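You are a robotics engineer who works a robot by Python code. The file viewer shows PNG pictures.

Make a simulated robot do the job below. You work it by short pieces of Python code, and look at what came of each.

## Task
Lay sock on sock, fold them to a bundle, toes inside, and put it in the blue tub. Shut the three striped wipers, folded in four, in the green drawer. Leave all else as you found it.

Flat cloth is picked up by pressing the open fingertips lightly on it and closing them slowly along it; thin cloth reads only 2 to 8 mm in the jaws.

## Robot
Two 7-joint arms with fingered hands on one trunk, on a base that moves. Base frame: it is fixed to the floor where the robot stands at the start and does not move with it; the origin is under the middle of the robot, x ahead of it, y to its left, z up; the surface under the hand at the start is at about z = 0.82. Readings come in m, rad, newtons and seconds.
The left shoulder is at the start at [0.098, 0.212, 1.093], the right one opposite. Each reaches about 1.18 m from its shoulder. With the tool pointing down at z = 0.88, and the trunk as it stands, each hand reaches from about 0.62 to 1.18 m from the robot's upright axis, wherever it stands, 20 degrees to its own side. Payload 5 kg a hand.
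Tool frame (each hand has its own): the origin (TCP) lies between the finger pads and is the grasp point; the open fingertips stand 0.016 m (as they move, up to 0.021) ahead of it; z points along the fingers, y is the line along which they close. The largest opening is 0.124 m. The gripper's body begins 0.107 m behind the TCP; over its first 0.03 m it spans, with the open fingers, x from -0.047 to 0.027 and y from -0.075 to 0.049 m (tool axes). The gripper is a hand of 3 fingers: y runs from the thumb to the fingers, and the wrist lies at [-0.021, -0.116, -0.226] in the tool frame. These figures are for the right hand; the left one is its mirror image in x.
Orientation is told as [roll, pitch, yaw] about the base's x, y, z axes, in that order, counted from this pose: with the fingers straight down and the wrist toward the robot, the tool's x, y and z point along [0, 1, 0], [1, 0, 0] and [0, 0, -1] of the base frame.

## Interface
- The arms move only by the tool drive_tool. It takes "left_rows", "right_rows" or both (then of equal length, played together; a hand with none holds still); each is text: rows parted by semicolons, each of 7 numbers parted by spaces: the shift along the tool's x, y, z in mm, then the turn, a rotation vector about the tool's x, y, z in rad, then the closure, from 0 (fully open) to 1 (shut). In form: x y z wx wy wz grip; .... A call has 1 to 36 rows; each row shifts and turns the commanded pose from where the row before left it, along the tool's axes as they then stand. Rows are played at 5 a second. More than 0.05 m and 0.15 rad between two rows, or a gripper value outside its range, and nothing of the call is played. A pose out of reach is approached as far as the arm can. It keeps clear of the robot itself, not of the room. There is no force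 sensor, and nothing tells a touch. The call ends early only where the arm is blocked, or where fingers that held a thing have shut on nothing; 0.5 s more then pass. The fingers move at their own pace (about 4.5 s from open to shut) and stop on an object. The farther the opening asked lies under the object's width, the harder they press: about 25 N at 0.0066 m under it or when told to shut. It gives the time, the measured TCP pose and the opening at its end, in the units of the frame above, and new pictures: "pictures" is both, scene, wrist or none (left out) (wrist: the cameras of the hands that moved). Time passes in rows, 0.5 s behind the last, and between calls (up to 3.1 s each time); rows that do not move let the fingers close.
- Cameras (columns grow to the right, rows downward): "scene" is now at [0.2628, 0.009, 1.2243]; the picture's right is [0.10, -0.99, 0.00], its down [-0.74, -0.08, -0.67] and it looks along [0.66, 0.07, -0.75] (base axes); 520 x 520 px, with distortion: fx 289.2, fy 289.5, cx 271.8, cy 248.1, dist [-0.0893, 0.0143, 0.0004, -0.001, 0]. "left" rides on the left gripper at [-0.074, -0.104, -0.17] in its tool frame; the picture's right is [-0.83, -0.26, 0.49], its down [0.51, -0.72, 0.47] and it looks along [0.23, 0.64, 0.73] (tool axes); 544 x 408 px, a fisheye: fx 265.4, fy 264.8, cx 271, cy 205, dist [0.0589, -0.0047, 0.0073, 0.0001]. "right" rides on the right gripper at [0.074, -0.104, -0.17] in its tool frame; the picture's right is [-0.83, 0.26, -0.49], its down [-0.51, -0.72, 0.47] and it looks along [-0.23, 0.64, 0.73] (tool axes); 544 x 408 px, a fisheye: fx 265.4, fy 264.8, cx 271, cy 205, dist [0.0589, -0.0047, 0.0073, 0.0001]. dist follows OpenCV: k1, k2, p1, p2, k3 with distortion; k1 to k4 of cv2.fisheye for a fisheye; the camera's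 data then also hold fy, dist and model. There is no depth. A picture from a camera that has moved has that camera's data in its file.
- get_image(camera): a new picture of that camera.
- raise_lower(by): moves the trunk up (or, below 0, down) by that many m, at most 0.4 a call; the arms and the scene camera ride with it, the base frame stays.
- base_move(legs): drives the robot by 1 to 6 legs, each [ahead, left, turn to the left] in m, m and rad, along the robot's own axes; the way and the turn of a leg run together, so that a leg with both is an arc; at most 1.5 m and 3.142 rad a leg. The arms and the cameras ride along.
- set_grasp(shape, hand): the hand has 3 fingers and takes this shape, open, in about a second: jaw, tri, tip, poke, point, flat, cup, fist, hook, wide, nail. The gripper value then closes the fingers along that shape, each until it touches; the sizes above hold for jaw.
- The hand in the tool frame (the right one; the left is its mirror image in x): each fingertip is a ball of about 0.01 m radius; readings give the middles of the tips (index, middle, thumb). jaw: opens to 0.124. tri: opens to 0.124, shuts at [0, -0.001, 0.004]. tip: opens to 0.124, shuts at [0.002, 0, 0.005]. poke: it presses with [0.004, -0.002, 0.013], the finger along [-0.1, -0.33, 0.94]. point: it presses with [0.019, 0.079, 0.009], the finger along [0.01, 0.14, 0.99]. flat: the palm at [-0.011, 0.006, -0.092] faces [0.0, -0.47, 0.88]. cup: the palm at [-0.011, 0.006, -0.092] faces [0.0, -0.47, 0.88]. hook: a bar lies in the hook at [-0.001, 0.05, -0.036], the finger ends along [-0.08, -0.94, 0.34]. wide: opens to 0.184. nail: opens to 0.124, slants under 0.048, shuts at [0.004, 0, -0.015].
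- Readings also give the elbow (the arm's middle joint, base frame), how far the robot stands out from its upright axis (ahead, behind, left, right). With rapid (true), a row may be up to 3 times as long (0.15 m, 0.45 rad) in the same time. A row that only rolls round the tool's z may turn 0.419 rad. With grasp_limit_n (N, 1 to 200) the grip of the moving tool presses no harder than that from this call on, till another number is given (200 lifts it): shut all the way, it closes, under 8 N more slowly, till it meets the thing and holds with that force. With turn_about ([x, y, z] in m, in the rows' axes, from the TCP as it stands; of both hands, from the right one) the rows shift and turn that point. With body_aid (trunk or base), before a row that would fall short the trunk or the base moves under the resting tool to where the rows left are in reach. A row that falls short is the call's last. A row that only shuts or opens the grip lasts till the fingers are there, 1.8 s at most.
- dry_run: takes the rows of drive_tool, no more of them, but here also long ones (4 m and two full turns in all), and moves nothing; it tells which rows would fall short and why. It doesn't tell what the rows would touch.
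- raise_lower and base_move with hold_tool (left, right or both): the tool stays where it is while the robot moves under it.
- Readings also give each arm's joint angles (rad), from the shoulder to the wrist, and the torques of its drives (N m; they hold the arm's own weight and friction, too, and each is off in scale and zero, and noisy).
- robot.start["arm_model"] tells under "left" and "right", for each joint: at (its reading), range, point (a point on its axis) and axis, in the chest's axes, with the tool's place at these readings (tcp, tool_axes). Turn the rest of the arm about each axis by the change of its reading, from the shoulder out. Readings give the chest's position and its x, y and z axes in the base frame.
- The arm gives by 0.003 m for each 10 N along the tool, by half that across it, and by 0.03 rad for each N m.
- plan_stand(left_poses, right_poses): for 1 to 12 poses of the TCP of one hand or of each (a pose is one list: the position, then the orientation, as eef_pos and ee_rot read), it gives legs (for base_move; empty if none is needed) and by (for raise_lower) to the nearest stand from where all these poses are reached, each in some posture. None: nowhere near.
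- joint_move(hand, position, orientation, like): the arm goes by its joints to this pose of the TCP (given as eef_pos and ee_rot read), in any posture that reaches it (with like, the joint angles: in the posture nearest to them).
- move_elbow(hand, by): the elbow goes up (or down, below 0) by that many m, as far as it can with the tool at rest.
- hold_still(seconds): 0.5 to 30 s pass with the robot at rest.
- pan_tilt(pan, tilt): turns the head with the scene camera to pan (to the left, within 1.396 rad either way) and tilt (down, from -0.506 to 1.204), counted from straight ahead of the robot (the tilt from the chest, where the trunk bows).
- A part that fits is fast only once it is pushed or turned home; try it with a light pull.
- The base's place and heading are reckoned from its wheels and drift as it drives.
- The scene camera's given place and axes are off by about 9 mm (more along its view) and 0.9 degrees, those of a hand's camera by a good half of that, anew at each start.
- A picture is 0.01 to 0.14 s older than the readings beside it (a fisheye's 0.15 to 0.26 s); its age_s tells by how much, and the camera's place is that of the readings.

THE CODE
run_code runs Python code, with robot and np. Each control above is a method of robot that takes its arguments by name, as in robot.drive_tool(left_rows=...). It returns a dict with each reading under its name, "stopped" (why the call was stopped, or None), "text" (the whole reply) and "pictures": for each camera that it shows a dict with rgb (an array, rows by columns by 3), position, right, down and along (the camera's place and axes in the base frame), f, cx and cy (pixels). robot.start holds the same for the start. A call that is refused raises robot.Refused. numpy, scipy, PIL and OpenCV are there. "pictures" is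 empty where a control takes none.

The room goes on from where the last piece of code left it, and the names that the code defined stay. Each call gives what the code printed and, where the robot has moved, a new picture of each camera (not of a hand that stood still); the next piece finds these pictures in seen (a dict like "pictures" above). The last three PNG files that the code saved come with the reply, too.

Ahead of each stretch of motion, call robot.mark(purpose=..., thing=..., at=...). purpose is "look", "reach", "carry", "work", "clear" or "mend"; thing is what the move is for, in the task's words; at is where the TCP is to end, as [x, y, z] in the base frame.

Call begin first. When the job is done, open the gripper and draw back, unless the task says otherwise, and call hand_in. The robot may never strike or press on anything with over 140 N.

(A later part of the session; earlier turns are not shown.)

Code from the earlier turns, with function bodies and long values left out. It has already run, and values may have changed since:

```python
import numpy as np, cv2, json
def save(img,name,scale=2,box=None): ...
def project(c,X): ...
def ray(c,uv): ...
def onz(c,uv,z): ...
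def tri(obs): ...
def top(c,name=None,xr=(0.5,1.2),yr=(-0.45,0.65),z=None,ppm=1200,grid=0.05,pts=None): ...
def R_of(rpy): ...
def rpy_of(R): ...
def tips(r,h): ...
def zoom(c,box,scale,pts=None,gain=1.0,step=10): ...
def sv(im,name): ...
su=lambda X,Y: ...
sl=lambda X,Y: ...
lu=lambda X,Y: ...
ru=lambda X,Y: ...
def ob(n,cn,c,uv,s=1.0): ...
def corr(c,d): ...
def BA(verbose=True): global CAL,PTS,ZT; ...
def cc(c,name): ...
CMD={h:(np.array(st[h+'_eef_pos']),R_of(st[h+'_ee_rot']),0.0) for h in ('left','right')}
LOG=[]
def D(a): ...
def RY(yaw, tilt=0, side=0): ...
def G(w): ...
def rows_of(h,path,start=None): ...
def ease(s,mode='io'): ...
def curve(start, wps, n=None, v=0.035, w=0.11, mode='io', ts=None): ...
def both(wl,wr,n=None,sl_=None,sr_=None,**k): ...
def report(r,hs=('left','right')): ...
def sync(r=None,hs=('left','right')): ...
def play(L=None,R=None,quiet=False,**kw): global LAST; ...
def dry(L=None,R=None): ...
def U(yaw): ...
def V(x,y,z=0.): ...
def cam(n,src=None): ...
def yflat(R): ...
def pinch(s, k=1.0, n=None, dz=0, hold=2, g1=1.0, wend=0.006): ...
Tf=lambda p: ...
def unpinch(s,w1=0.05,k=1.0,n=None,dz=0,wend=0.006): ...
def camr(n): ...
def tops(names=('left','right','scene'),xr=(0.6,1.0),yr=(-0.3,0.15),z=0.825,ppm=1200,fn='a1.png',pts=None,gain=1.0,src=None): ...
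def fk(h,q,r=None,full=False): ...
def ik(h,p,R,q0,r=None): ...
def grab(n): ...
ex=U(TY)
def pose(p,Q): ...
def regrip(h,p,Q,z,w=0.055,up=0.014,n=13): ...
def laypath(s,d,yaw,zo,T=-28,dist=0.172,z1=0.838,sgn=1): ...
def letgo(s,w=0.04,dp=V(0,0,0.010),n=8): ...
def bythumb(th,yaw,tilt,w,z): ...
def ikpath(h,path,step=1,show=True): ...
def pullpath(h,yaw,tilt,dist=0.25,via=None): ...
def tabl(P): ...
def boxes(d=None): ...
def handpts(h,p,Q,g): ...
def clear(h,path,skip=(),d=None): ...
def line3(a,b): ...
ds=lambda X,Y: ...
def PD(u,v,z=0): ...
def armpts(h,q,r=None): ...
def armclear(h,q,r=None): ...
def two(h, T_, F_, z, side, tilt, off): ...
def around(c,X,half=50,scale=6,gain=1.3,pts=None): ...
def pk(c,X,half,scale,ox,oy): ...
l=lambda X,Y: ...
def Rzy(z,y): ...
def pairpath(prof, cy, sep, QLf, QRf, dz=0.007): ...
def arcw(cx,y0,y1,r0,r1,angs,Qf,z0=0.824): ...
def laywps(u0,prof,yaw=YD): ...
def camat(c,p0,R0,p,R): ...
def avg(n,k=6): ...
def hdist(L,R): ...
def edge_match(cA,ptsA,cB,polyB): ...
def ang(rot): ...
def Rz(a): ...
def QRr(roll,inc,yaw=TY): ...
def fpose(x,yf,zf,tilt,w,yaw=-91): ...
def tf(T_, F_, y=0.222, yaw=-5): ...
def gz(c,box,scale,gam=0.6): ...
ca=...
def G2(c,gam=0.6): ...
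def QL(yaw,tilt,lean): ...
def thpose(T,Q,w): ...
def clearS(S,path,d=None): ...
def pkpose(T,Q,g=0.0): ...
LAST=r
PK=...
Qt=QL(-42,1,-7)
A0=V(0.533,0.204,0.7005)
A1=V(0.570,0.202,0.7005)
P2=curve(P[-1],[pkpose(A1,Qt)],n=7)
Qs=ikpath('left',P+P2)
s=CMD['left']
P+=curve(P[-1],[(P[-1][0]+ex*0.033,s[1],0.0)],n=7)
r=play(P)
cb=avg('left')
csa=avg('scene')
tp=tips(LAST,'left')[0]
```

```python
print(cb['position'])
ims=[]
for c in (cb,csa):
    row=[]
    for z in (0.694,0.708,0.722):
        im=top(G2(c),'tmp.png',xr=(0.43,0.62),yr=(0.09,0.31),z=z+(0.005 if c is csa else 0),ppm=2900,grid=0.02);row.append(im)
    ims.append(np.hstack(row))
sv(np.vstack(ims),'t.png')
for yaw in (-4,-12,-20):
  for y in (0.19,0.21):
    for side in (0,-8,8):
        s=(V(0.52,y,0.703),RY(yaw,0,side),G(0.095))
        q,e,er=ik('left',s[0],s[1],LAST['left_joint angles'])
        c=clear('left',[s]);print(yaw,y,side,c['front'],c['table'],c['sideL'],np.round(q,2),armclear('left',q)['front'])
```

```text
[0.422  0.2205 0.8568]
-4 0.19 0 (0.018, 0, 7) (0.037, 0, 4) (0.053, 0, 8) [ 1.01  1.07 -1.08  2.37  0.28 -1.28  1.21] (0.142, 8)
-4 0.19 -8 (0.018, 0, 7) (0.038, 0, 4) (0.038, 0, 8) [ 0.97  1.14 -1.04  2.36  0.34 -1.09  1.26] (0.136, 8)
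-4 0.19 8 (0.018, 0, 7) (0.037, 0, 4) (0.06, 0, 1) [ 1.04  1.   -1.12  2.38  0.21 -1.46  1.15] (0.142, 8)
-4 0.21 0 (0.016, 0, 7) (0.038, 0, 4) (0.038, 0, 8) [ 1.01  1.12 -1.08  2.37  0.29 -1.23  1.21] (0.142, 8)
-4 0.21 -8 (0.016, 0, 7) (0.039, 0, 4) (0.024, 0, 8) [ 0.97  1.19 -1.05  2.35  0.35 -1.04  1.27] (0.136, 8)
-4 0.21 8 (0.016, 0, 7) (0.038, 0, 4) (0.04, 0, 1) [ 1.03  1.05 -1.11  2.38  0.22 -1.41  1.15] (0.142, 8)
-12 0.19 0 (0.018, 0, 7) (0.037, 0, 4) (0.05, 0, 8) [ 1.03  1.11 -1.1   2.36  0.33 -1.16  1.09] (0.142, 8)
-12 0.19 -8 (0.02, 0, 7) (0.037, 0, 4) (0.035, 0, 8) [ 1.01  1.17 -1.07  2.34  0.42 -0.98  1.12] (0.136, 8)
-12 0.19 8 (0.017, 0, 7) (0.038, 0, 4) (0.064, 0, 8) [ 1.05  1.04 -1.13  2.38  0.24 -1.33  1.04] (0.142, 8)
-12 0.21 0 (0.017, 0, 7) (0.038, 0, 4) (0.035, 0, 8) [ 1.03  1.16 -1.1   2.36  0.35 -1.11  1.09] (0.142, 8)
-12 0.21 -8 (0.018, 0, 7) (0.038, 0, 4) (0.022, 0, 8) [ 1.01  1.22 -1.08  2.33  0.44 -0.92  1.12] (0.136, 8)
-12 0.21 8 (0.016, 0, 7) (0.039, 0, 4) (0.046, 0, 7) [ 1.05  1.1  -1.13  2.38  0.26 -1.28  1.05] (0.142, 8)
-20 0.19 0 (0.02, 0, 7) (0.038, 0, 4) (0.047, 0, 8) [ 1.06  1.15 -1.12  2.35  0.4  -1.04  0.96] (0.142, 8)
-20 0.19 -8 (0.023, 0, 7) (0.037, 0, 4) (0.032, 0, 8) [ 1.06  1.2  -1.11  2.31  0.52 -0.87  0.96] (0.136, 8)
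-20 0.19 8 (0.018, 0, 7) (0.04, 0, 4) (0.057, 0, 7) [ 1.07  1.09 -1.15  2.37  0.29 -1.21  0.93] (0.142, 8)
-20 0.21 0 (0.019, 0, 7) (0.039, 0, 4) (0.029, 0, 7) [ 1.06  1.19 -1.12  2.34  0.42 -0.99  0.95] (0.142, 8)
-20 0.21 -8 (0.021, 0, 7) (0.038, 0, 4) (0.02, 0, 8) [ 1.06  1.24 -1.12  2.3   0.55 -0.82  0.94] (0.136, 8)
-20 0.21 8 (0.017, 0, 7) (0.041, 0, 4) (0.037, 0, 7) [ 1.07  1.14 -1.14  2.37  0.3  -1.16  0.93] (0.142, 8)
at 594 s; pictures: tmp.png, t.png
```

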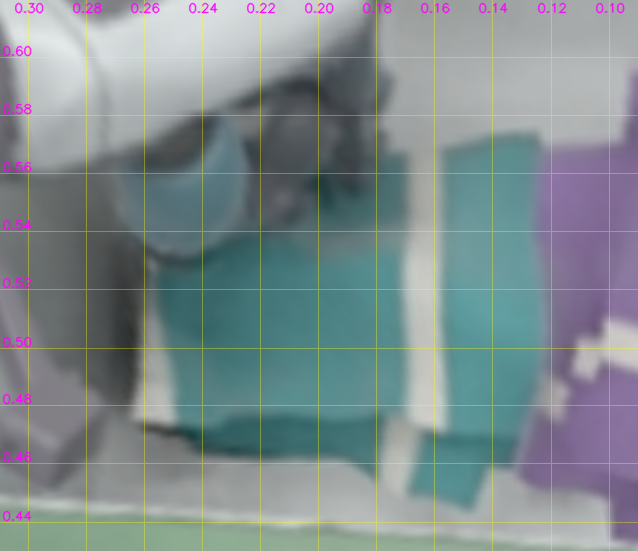

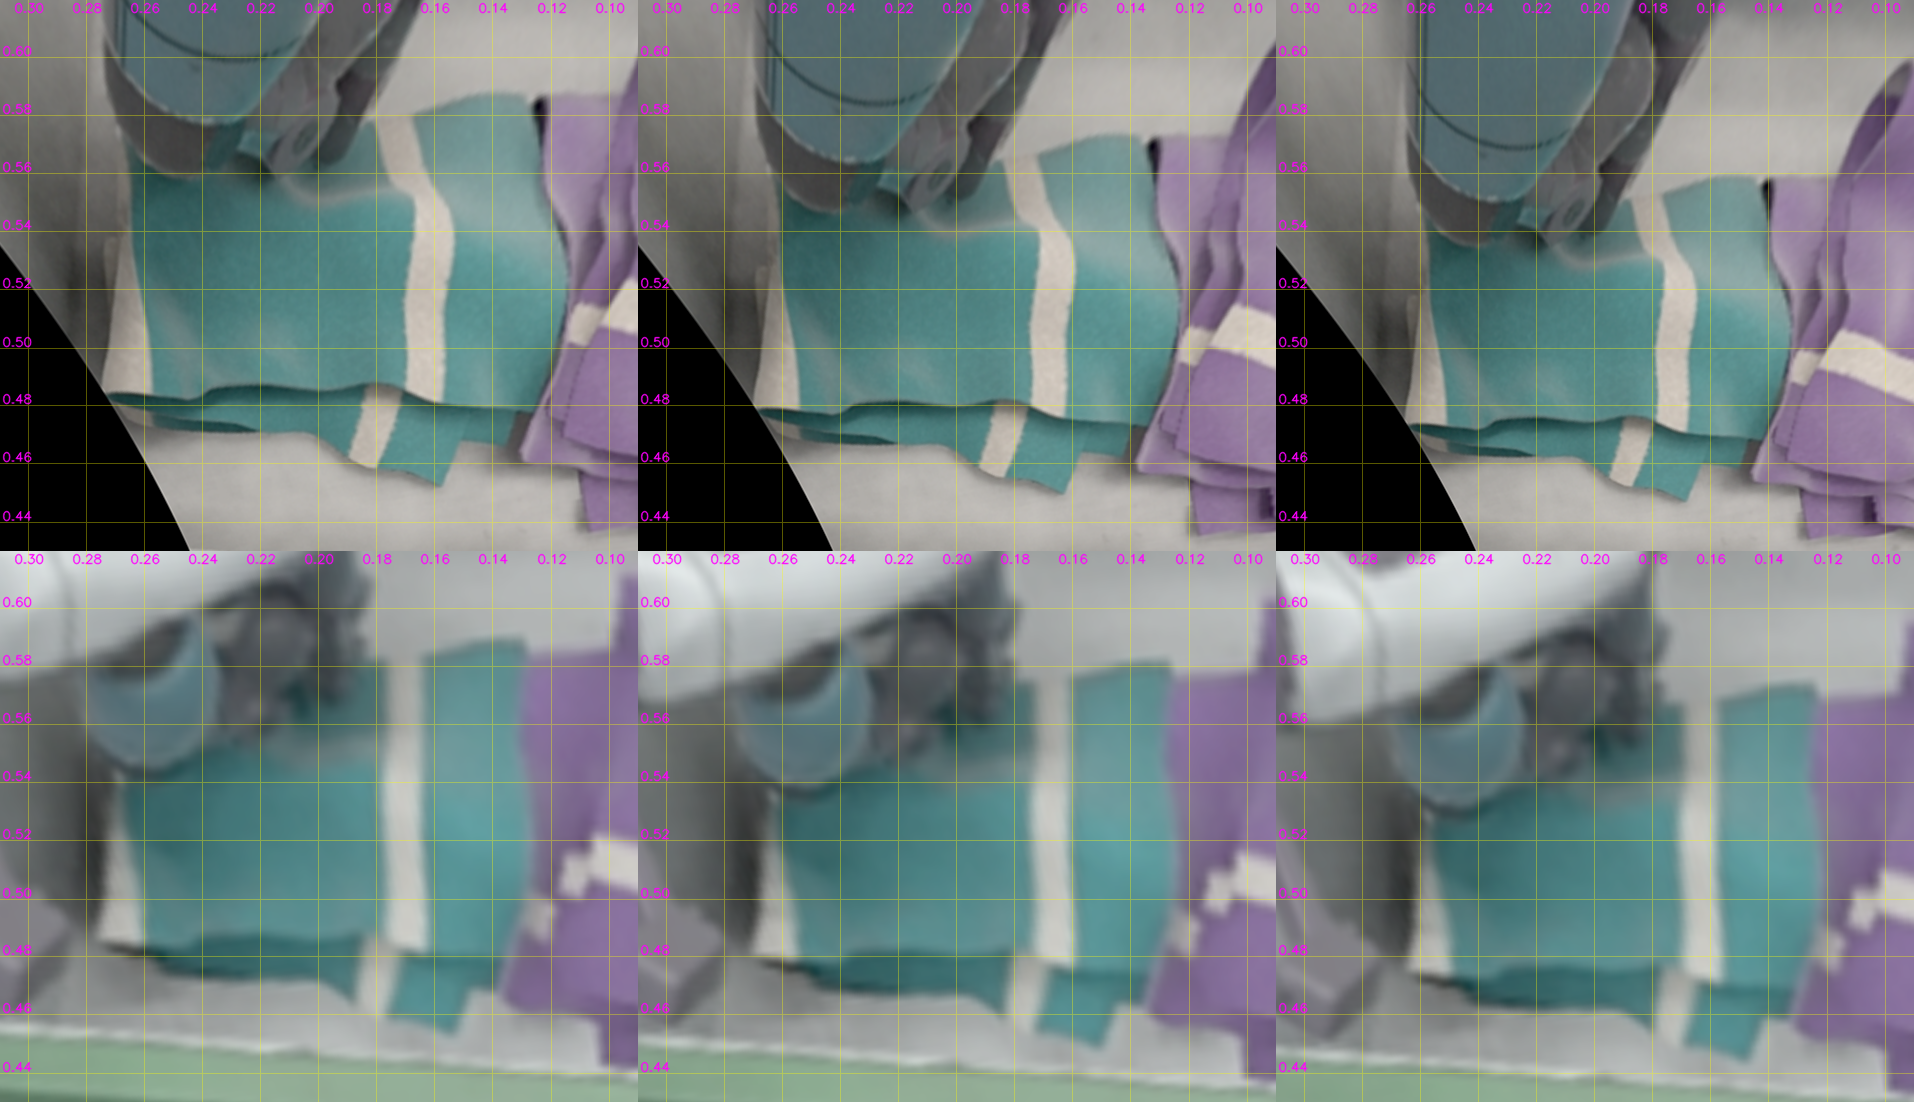

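```python
s=CMD['left'];Qs_=RY(-8,1)
P=curve(s,[(s[0]+V(-0.002,0,0.018),s[1],0.0),(V(0.545,0.198,0.748),QL(-26,1,-4),0.0),(V(0.523,0.195,0.758),Qs_,0.0)],n=9,ts=[2.,3.,3.])
print(clearS(PK,P),clear('left',[P[-1]]));Qq=ikpath('left',P);print(min(armclear('left',q)['front'][0] for q in Qq))
r=dry(P)
if 'every row' in r['text']:
    r=play(P);print(armclear('left',r['left_joint angles'],r))
    r=robot.set_grasp(shape='jaw',hand='left');LAST=r;LOG.append(r);print(r['left_gripper_width'],r['left_fingertips'],r['left_eef_pos'])
    cb=avg('left');csa=avg('scene')
    top(G2(cb),'t.png',xr=(0.42,0.64),yr=(0.06,0.31),z=0.698,ppm=4500,grid=0.02)
```

```text
{'front': (0.047, 0, 12), 'handle': (0.129, 8, 6), 'table': (0.022, 0, 8), 'sideL': (0.023, 0, 7), 'sideR': (0.339, 8, 12)} {'front': (0.019, 0, 6), 'handle': (0.095, 0, 2), 'table': (0.017, 0, 3), 'sideL': (0.06, 0, 1), 'sideR': (0.339, 0, 11)}
  min [ 1.1   1.14 -1.19  2.2   0.39 -1.27  0.46] max [ 1.19  1.21 -1.06  2.44  0.63 -0.67  1.15] err 0.0
0.138
every row is in reach
left fingertips at the last pose, as now bent (base frame): [[0.523, 0.191, 0.754], [0.519, 0.209, 0.814], [0.516, 0.187, 0.808]]
l t=596.5 [0.5221 0.1948 0.7575] err mm [-0.9 -0.2 -0.5] rot 0.006 w 0.0 tipz [0.7539 0.8131 0.8072] tq [21.45, 25.11, 11.31, 6.2]
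{'front': (0.194, 8), 'handle': (0.281, 8), 'table': (0.284, 8), 'sideL': (0.209, 7), 'sideR': (0.472, 8)}
0.1111 [[-0.008, 0.068, 0.005], [0.0155, 0.0617, 0.0057], [-0.0015, -0.0662, 0.0039]] [0.5224, 0.1949, 0.7575]
at 599 s; pictures: scene, left, t.png
```

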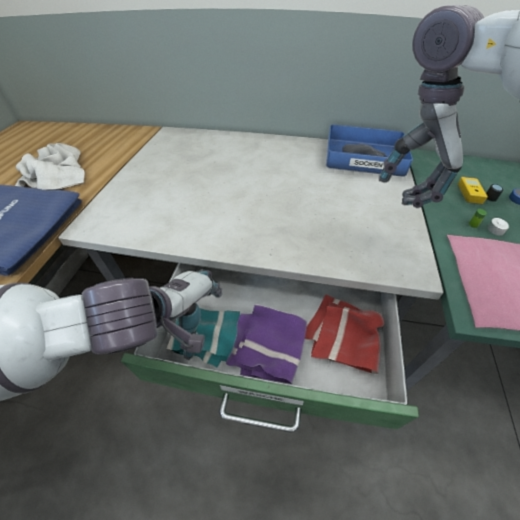

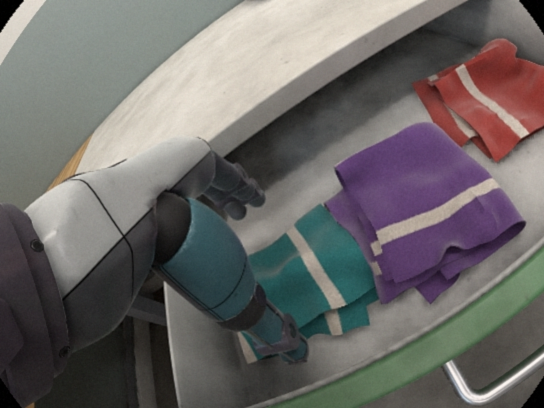

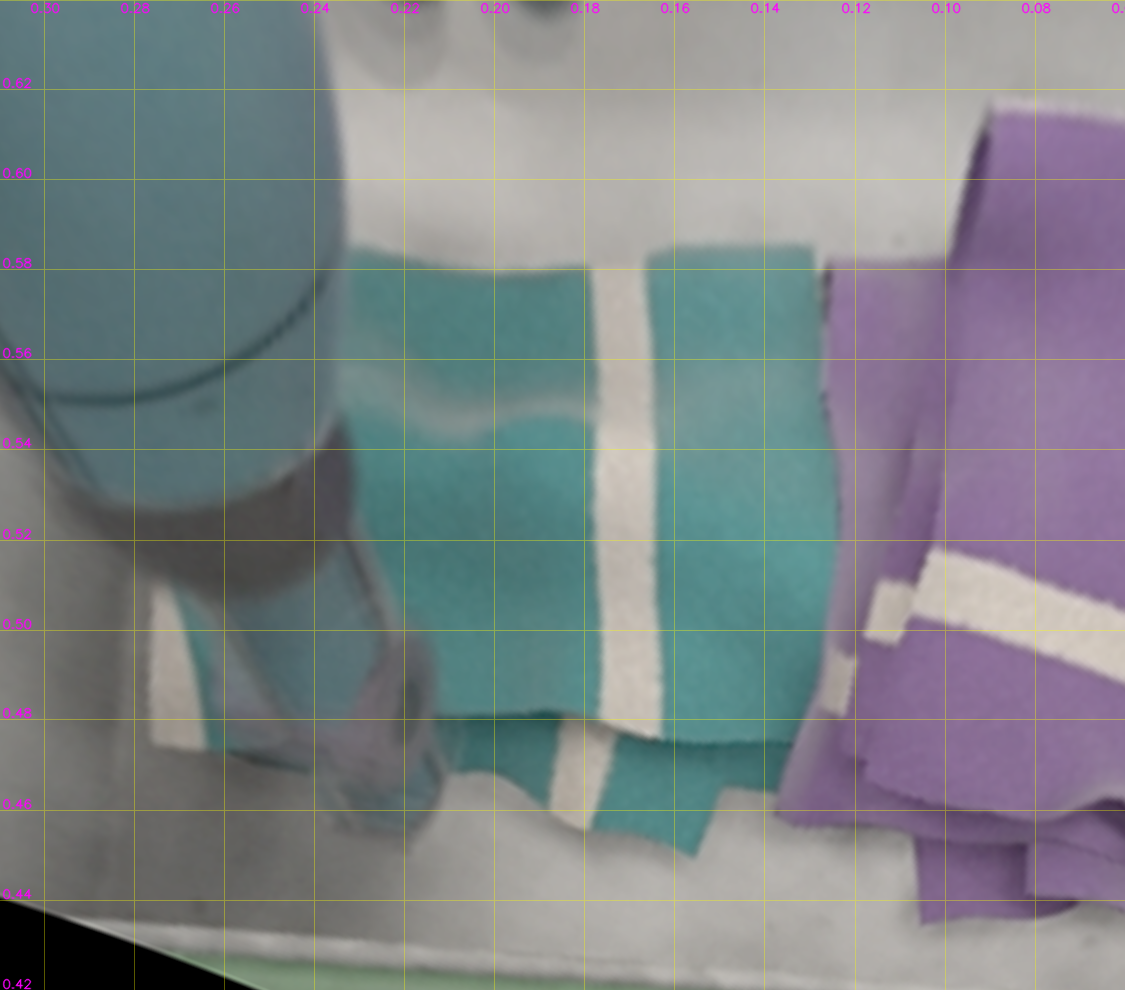

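```python
CMD['left']=(CMD['left'][0],CMD['left'][1],0.0)
w0=0.053
P=curve(CMD['left'],[(V(0.529,0.204,0.738),Qs_,G(0.068)),(V(0.5315,0.207,0.716),Qs_,G(w0)),(V(0.5315,0.207,0.7005),Qs_,G(w0))],n=16,ts=[9.5,3.,3.5])
print(clear('left',P),[round(p[2],2) for p in P]);Qq=ikpath('left',P);print(min(armclear('left',q)['front'][0] for q in Qq))
r=dry(P)
if 'every row' in r['text']:
    r=play(P);print(tips(r,'left').round(4),armclear('left',r['left_joint angles'],r))
    cb=avg('left');sv(gz(cb,(180,130,420,400),4),'z.png')
```

```text
{'front': (0.02, 0, 6), 'handle': (0.096, 0, 2), 'table': (0.019, 0, 3), 'sideL': (0.036, 15, 8), 'sideR': (0.331, 15, 11)} [0.03, 0.06, 0.1, 0.15, 0.2, 0.26, 0.32, 0.38, 0.44, 0.49, 0.54, 0.57, 0.57, 0.57, 0.57, 0.57]
  min [ 1.03  1.13 -1.1   2.35  0.3  -1.27  1.15] max [ 1.1   1.15 -1.06  2.44  0.4  -1.16  1.16] err 0.0
0.137
every row is in reach
left fingertips at the last pose, as now bent (base frame): [[0.6, 0.189, 0.698], [0.603, 0.213, 0.698], [0.459, 0.217, 0.697]]
l t=605.2 [0.5319 0.2063 0.704 ] err mm [ 0.4 -0.7  3.5] rot 0.006 w 0.0319 tipz [0.7003 0.6997 0.7011] tq [16.53, 25.99, 8.21, 5.83]
[[0.5529 0.1949 0.7003]
 [0.5603 0.2179 0.6997]
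 [0.5108 0.2095 0.7011]] {'front': (0.14, 8), 'handle': (0.239, 8), 'table': (0.249, 8), 'sideL': (0.157, 8), 'sideR': (0.462, 8)}
at 605 s; pictures: scene, left, z.png
```

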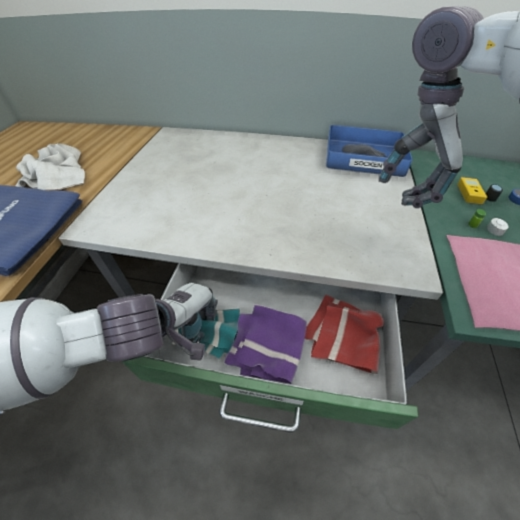

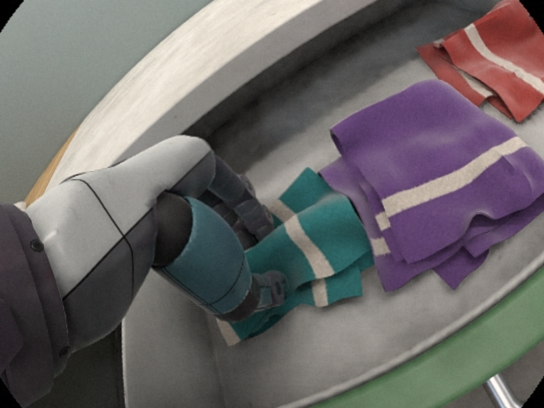

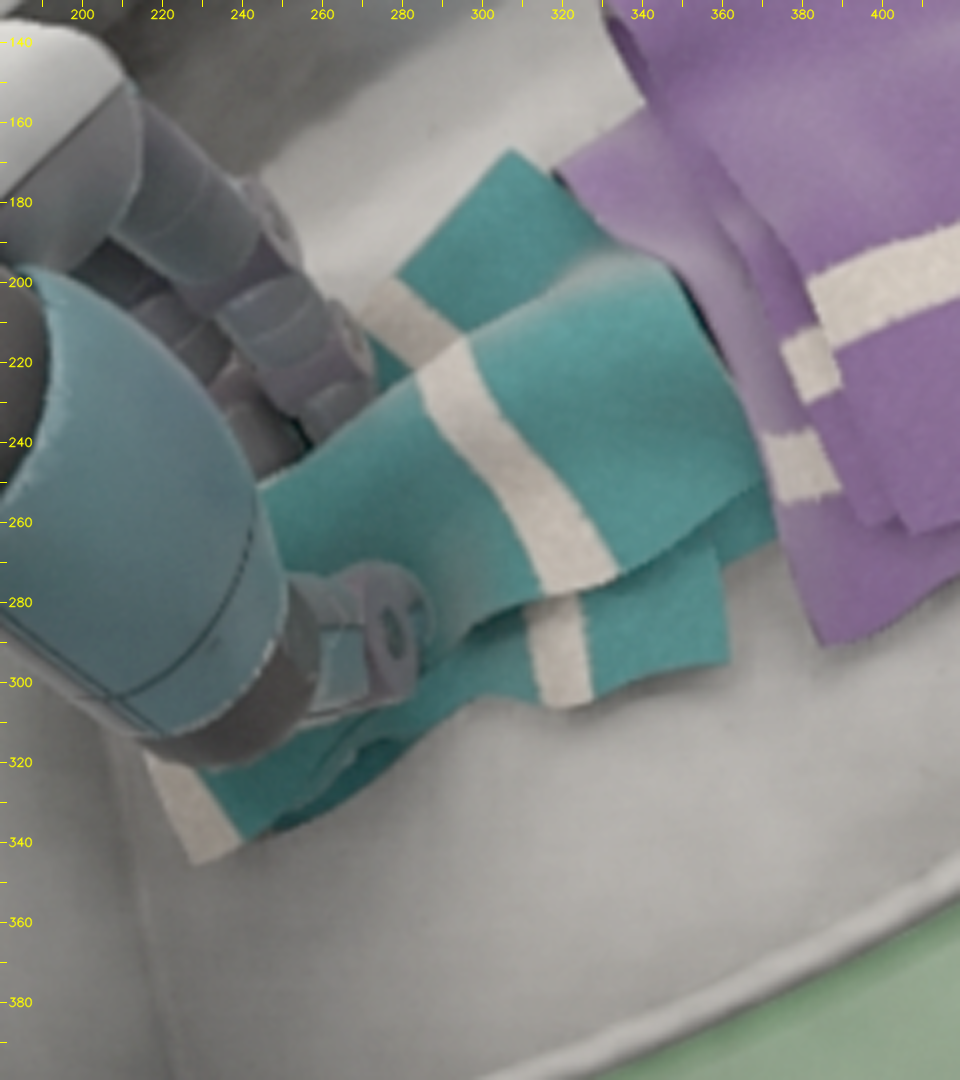

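```python
s=CMD['left'];n=8
P=[(s[0]+V(-0.003*i/n,0,0.001*min(1,i/2)),s[1],G(w0+(0.080-w0)*i/n)) for i in range(1,n+1)]
r=play(P);print(tips(r,'left').round(4))
cb=avg('left');sv(gz(cb,(180,130,420,400),4),'z.png')
top(G2(cb),'t.png',xr=(0.42,0.64),yr=(0.06,0.31),z=0.696,ppm=4500,grid=0.02)
```

```text
l t=608.1 [0.5282 0.2061 0.7051] err mm [-0.3 -0.9  3.6] rot 0.008 w 0.0821 tipz [0.7009 0.7009 0.7017] tq [17.03, 27.19, 8.4, 6.33]
[[0.5742 0.1906 0.7009]
 [0.5834 0.2143 0.7009]
 [0.4761 0.2126 0.7017]]
at 609 s; pictures: scene, left, z.png, t.png
```

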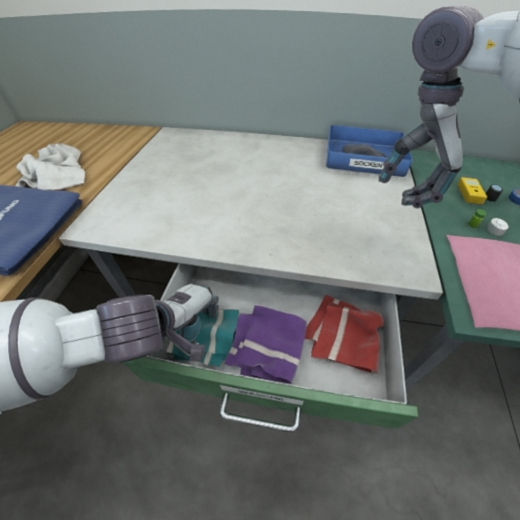

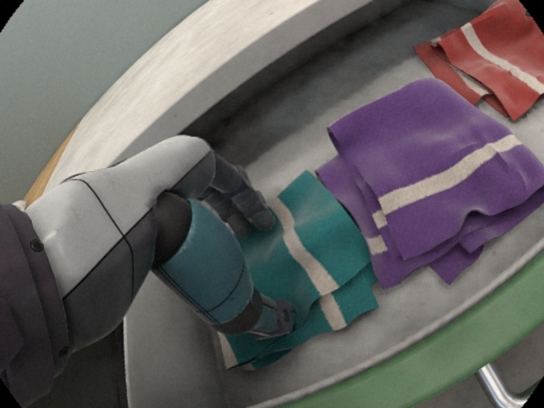

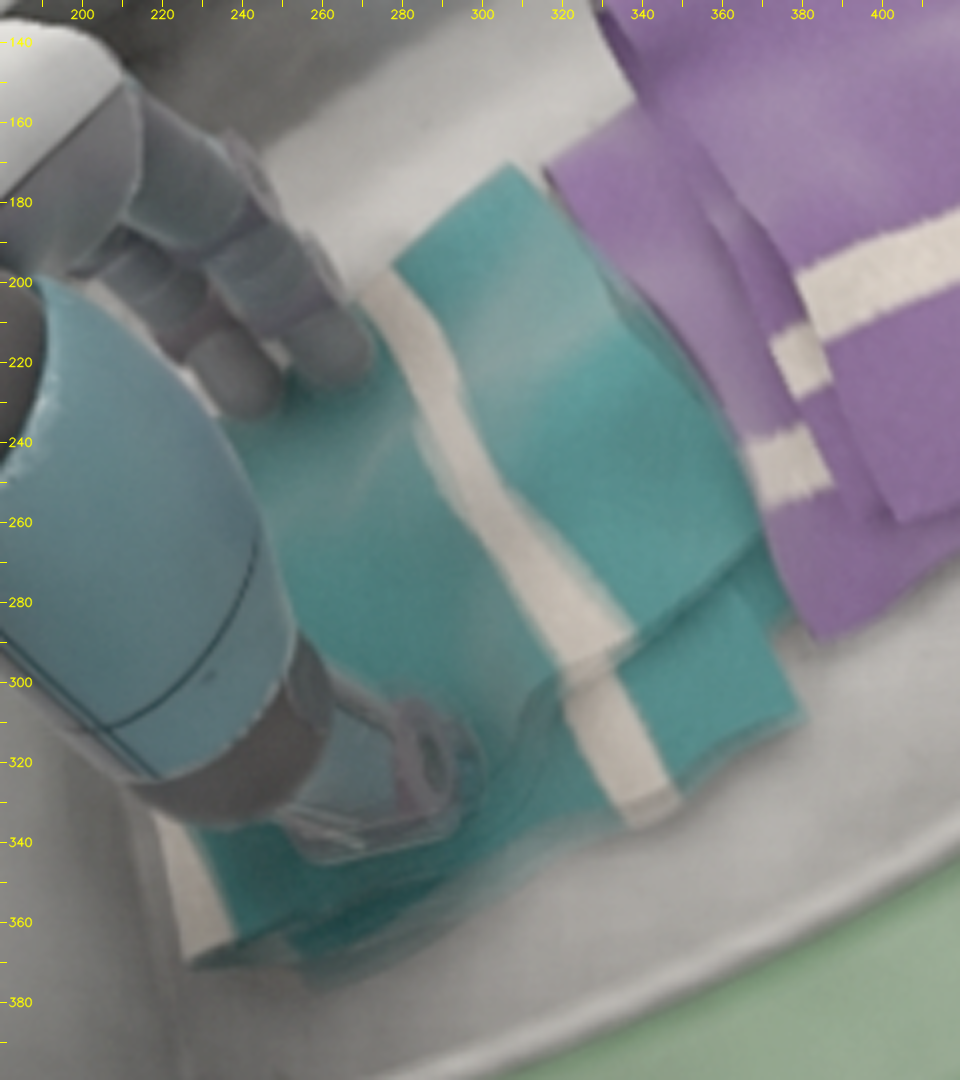

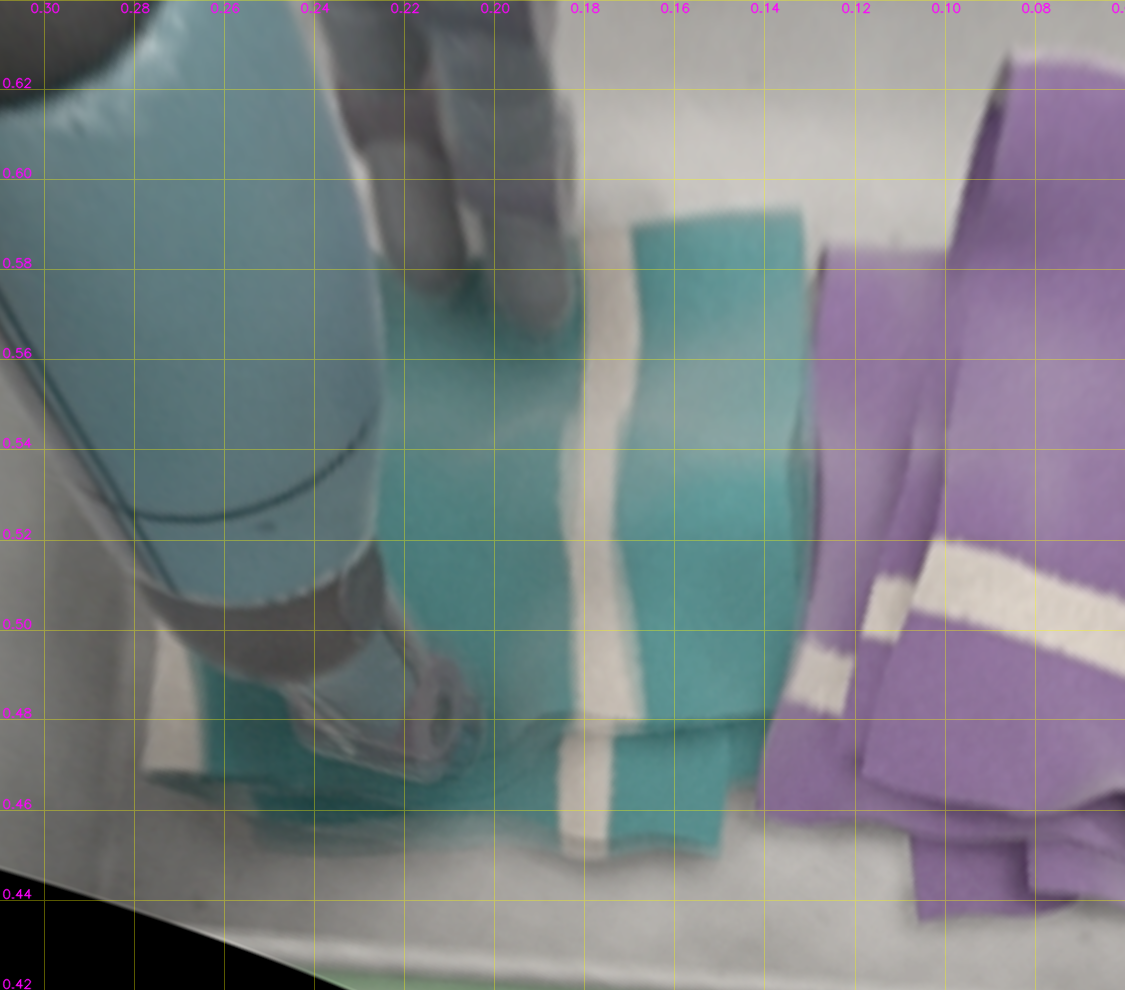

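```python
robot.mark(purpose='clear',thing='teal striped wiper in the green drawer',at=[0.53,0.17,0.80])
s=CMD['left']
P=curve(s,[(s[0]+V(0,0,0.025),s[1],s[2]),(V(0.528,0.195,0.765),RY(-7,1),G(0.066)),(V(0.53,0.17,0.80),RY(-5,1),G(0.05))],n=9,ts=[3.,3.,3.])
print(clear('left',P));Qq=ikpath('left',P);print(min(armclear('left',q)['front'][0] for q in Qq))
r=dry(P)
if 'every row' in r['text']:
    r=play(P)
    cb=avg('left');csa=avg('scene')
    top(G2(cb),'t.png',xr=(0.41,0.66),yr=(-0.06,0.31),z=0.698,ppm=4200,grid=0.02)
```

```text
{'front': (0.027, 0, 7), 'handle': (0.106, 0, 7), 'table': (0.027, 3, 4), 'sideL': (0.039, 0, 8), 'sideR': (0.333, 0, 11)}
  min [ 1.04  1.06 -1.1   2.36  0.31 -1.44  1.15] max [ 1.18  1.15 -1.04  2.48  0.45 -1.16  1.19] err 0.0
0.142
every row is in reach
left fingertips at the last pose, as now bent (base frame): [[0.57, 0.157, 0.796], [0.578, 0.181, 0.796], [0.484, 0.174, 0.796]]
l t=611.1 [0.5297 0.1697 0.8002] err mm [-0.3 -0.3  0.2] rot 0.007 w 0.0473 tipz [0.7968 0.7973 0.7961] tq [22.98, 20.23, 12.6, 6.94]
at 611 s; pictures: scene, left, t.png
```

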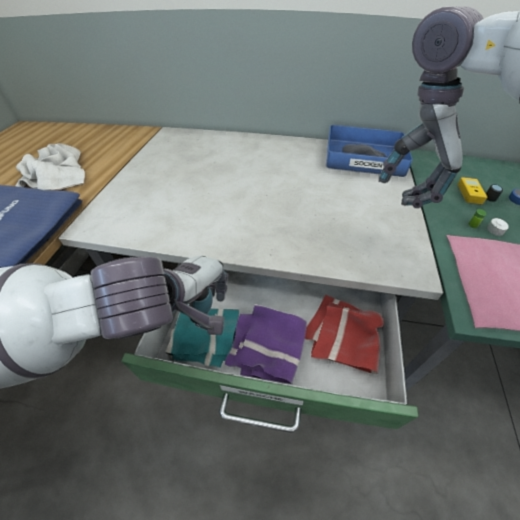

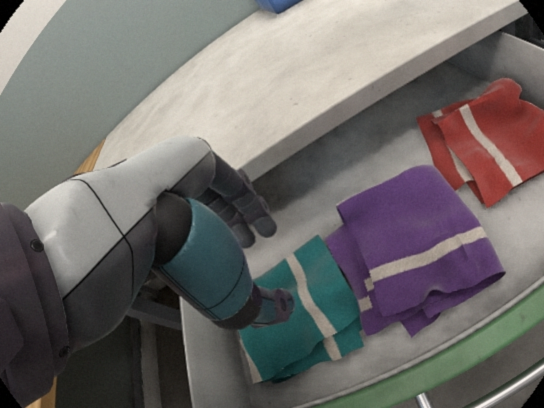

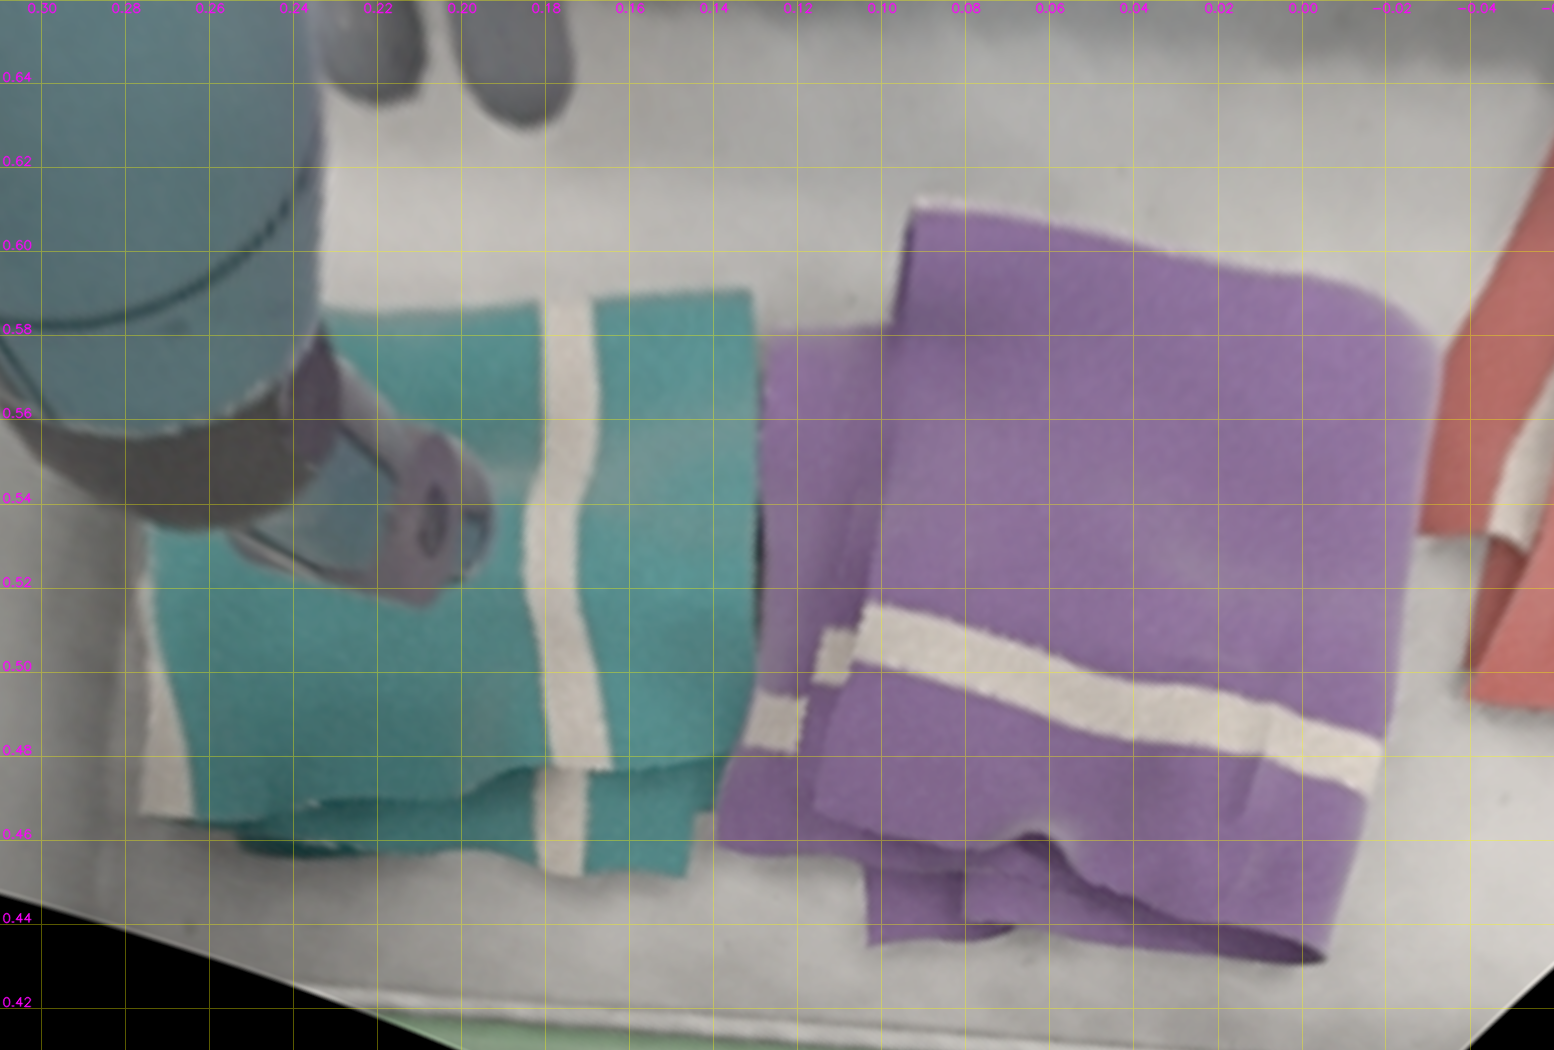

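```python
ims=[]
for c in (cb,ca,csa):
    row=[]
    for z in (0.694,0.708,0.722):
        im=top(G2(c,0.8),'tmp.png',xr=(0.45,0.68),yr=(-0.25,-0.01),z=z+(0.005 if c is csa else 0),ppm=2500,grid=0.02);row.append(im)
    ims.append(np.hstack(row))
sv(np.vstack(ims),'t.png')
sv(np.hstack([gz(csa,(295,285,395,385),8,0.8),gz(ca,(320,85,504,269),4.348,0.8)[:800]]),'z.png')
```

```text
at 611 s; pictures: tmp.png, t.png, z.png
```

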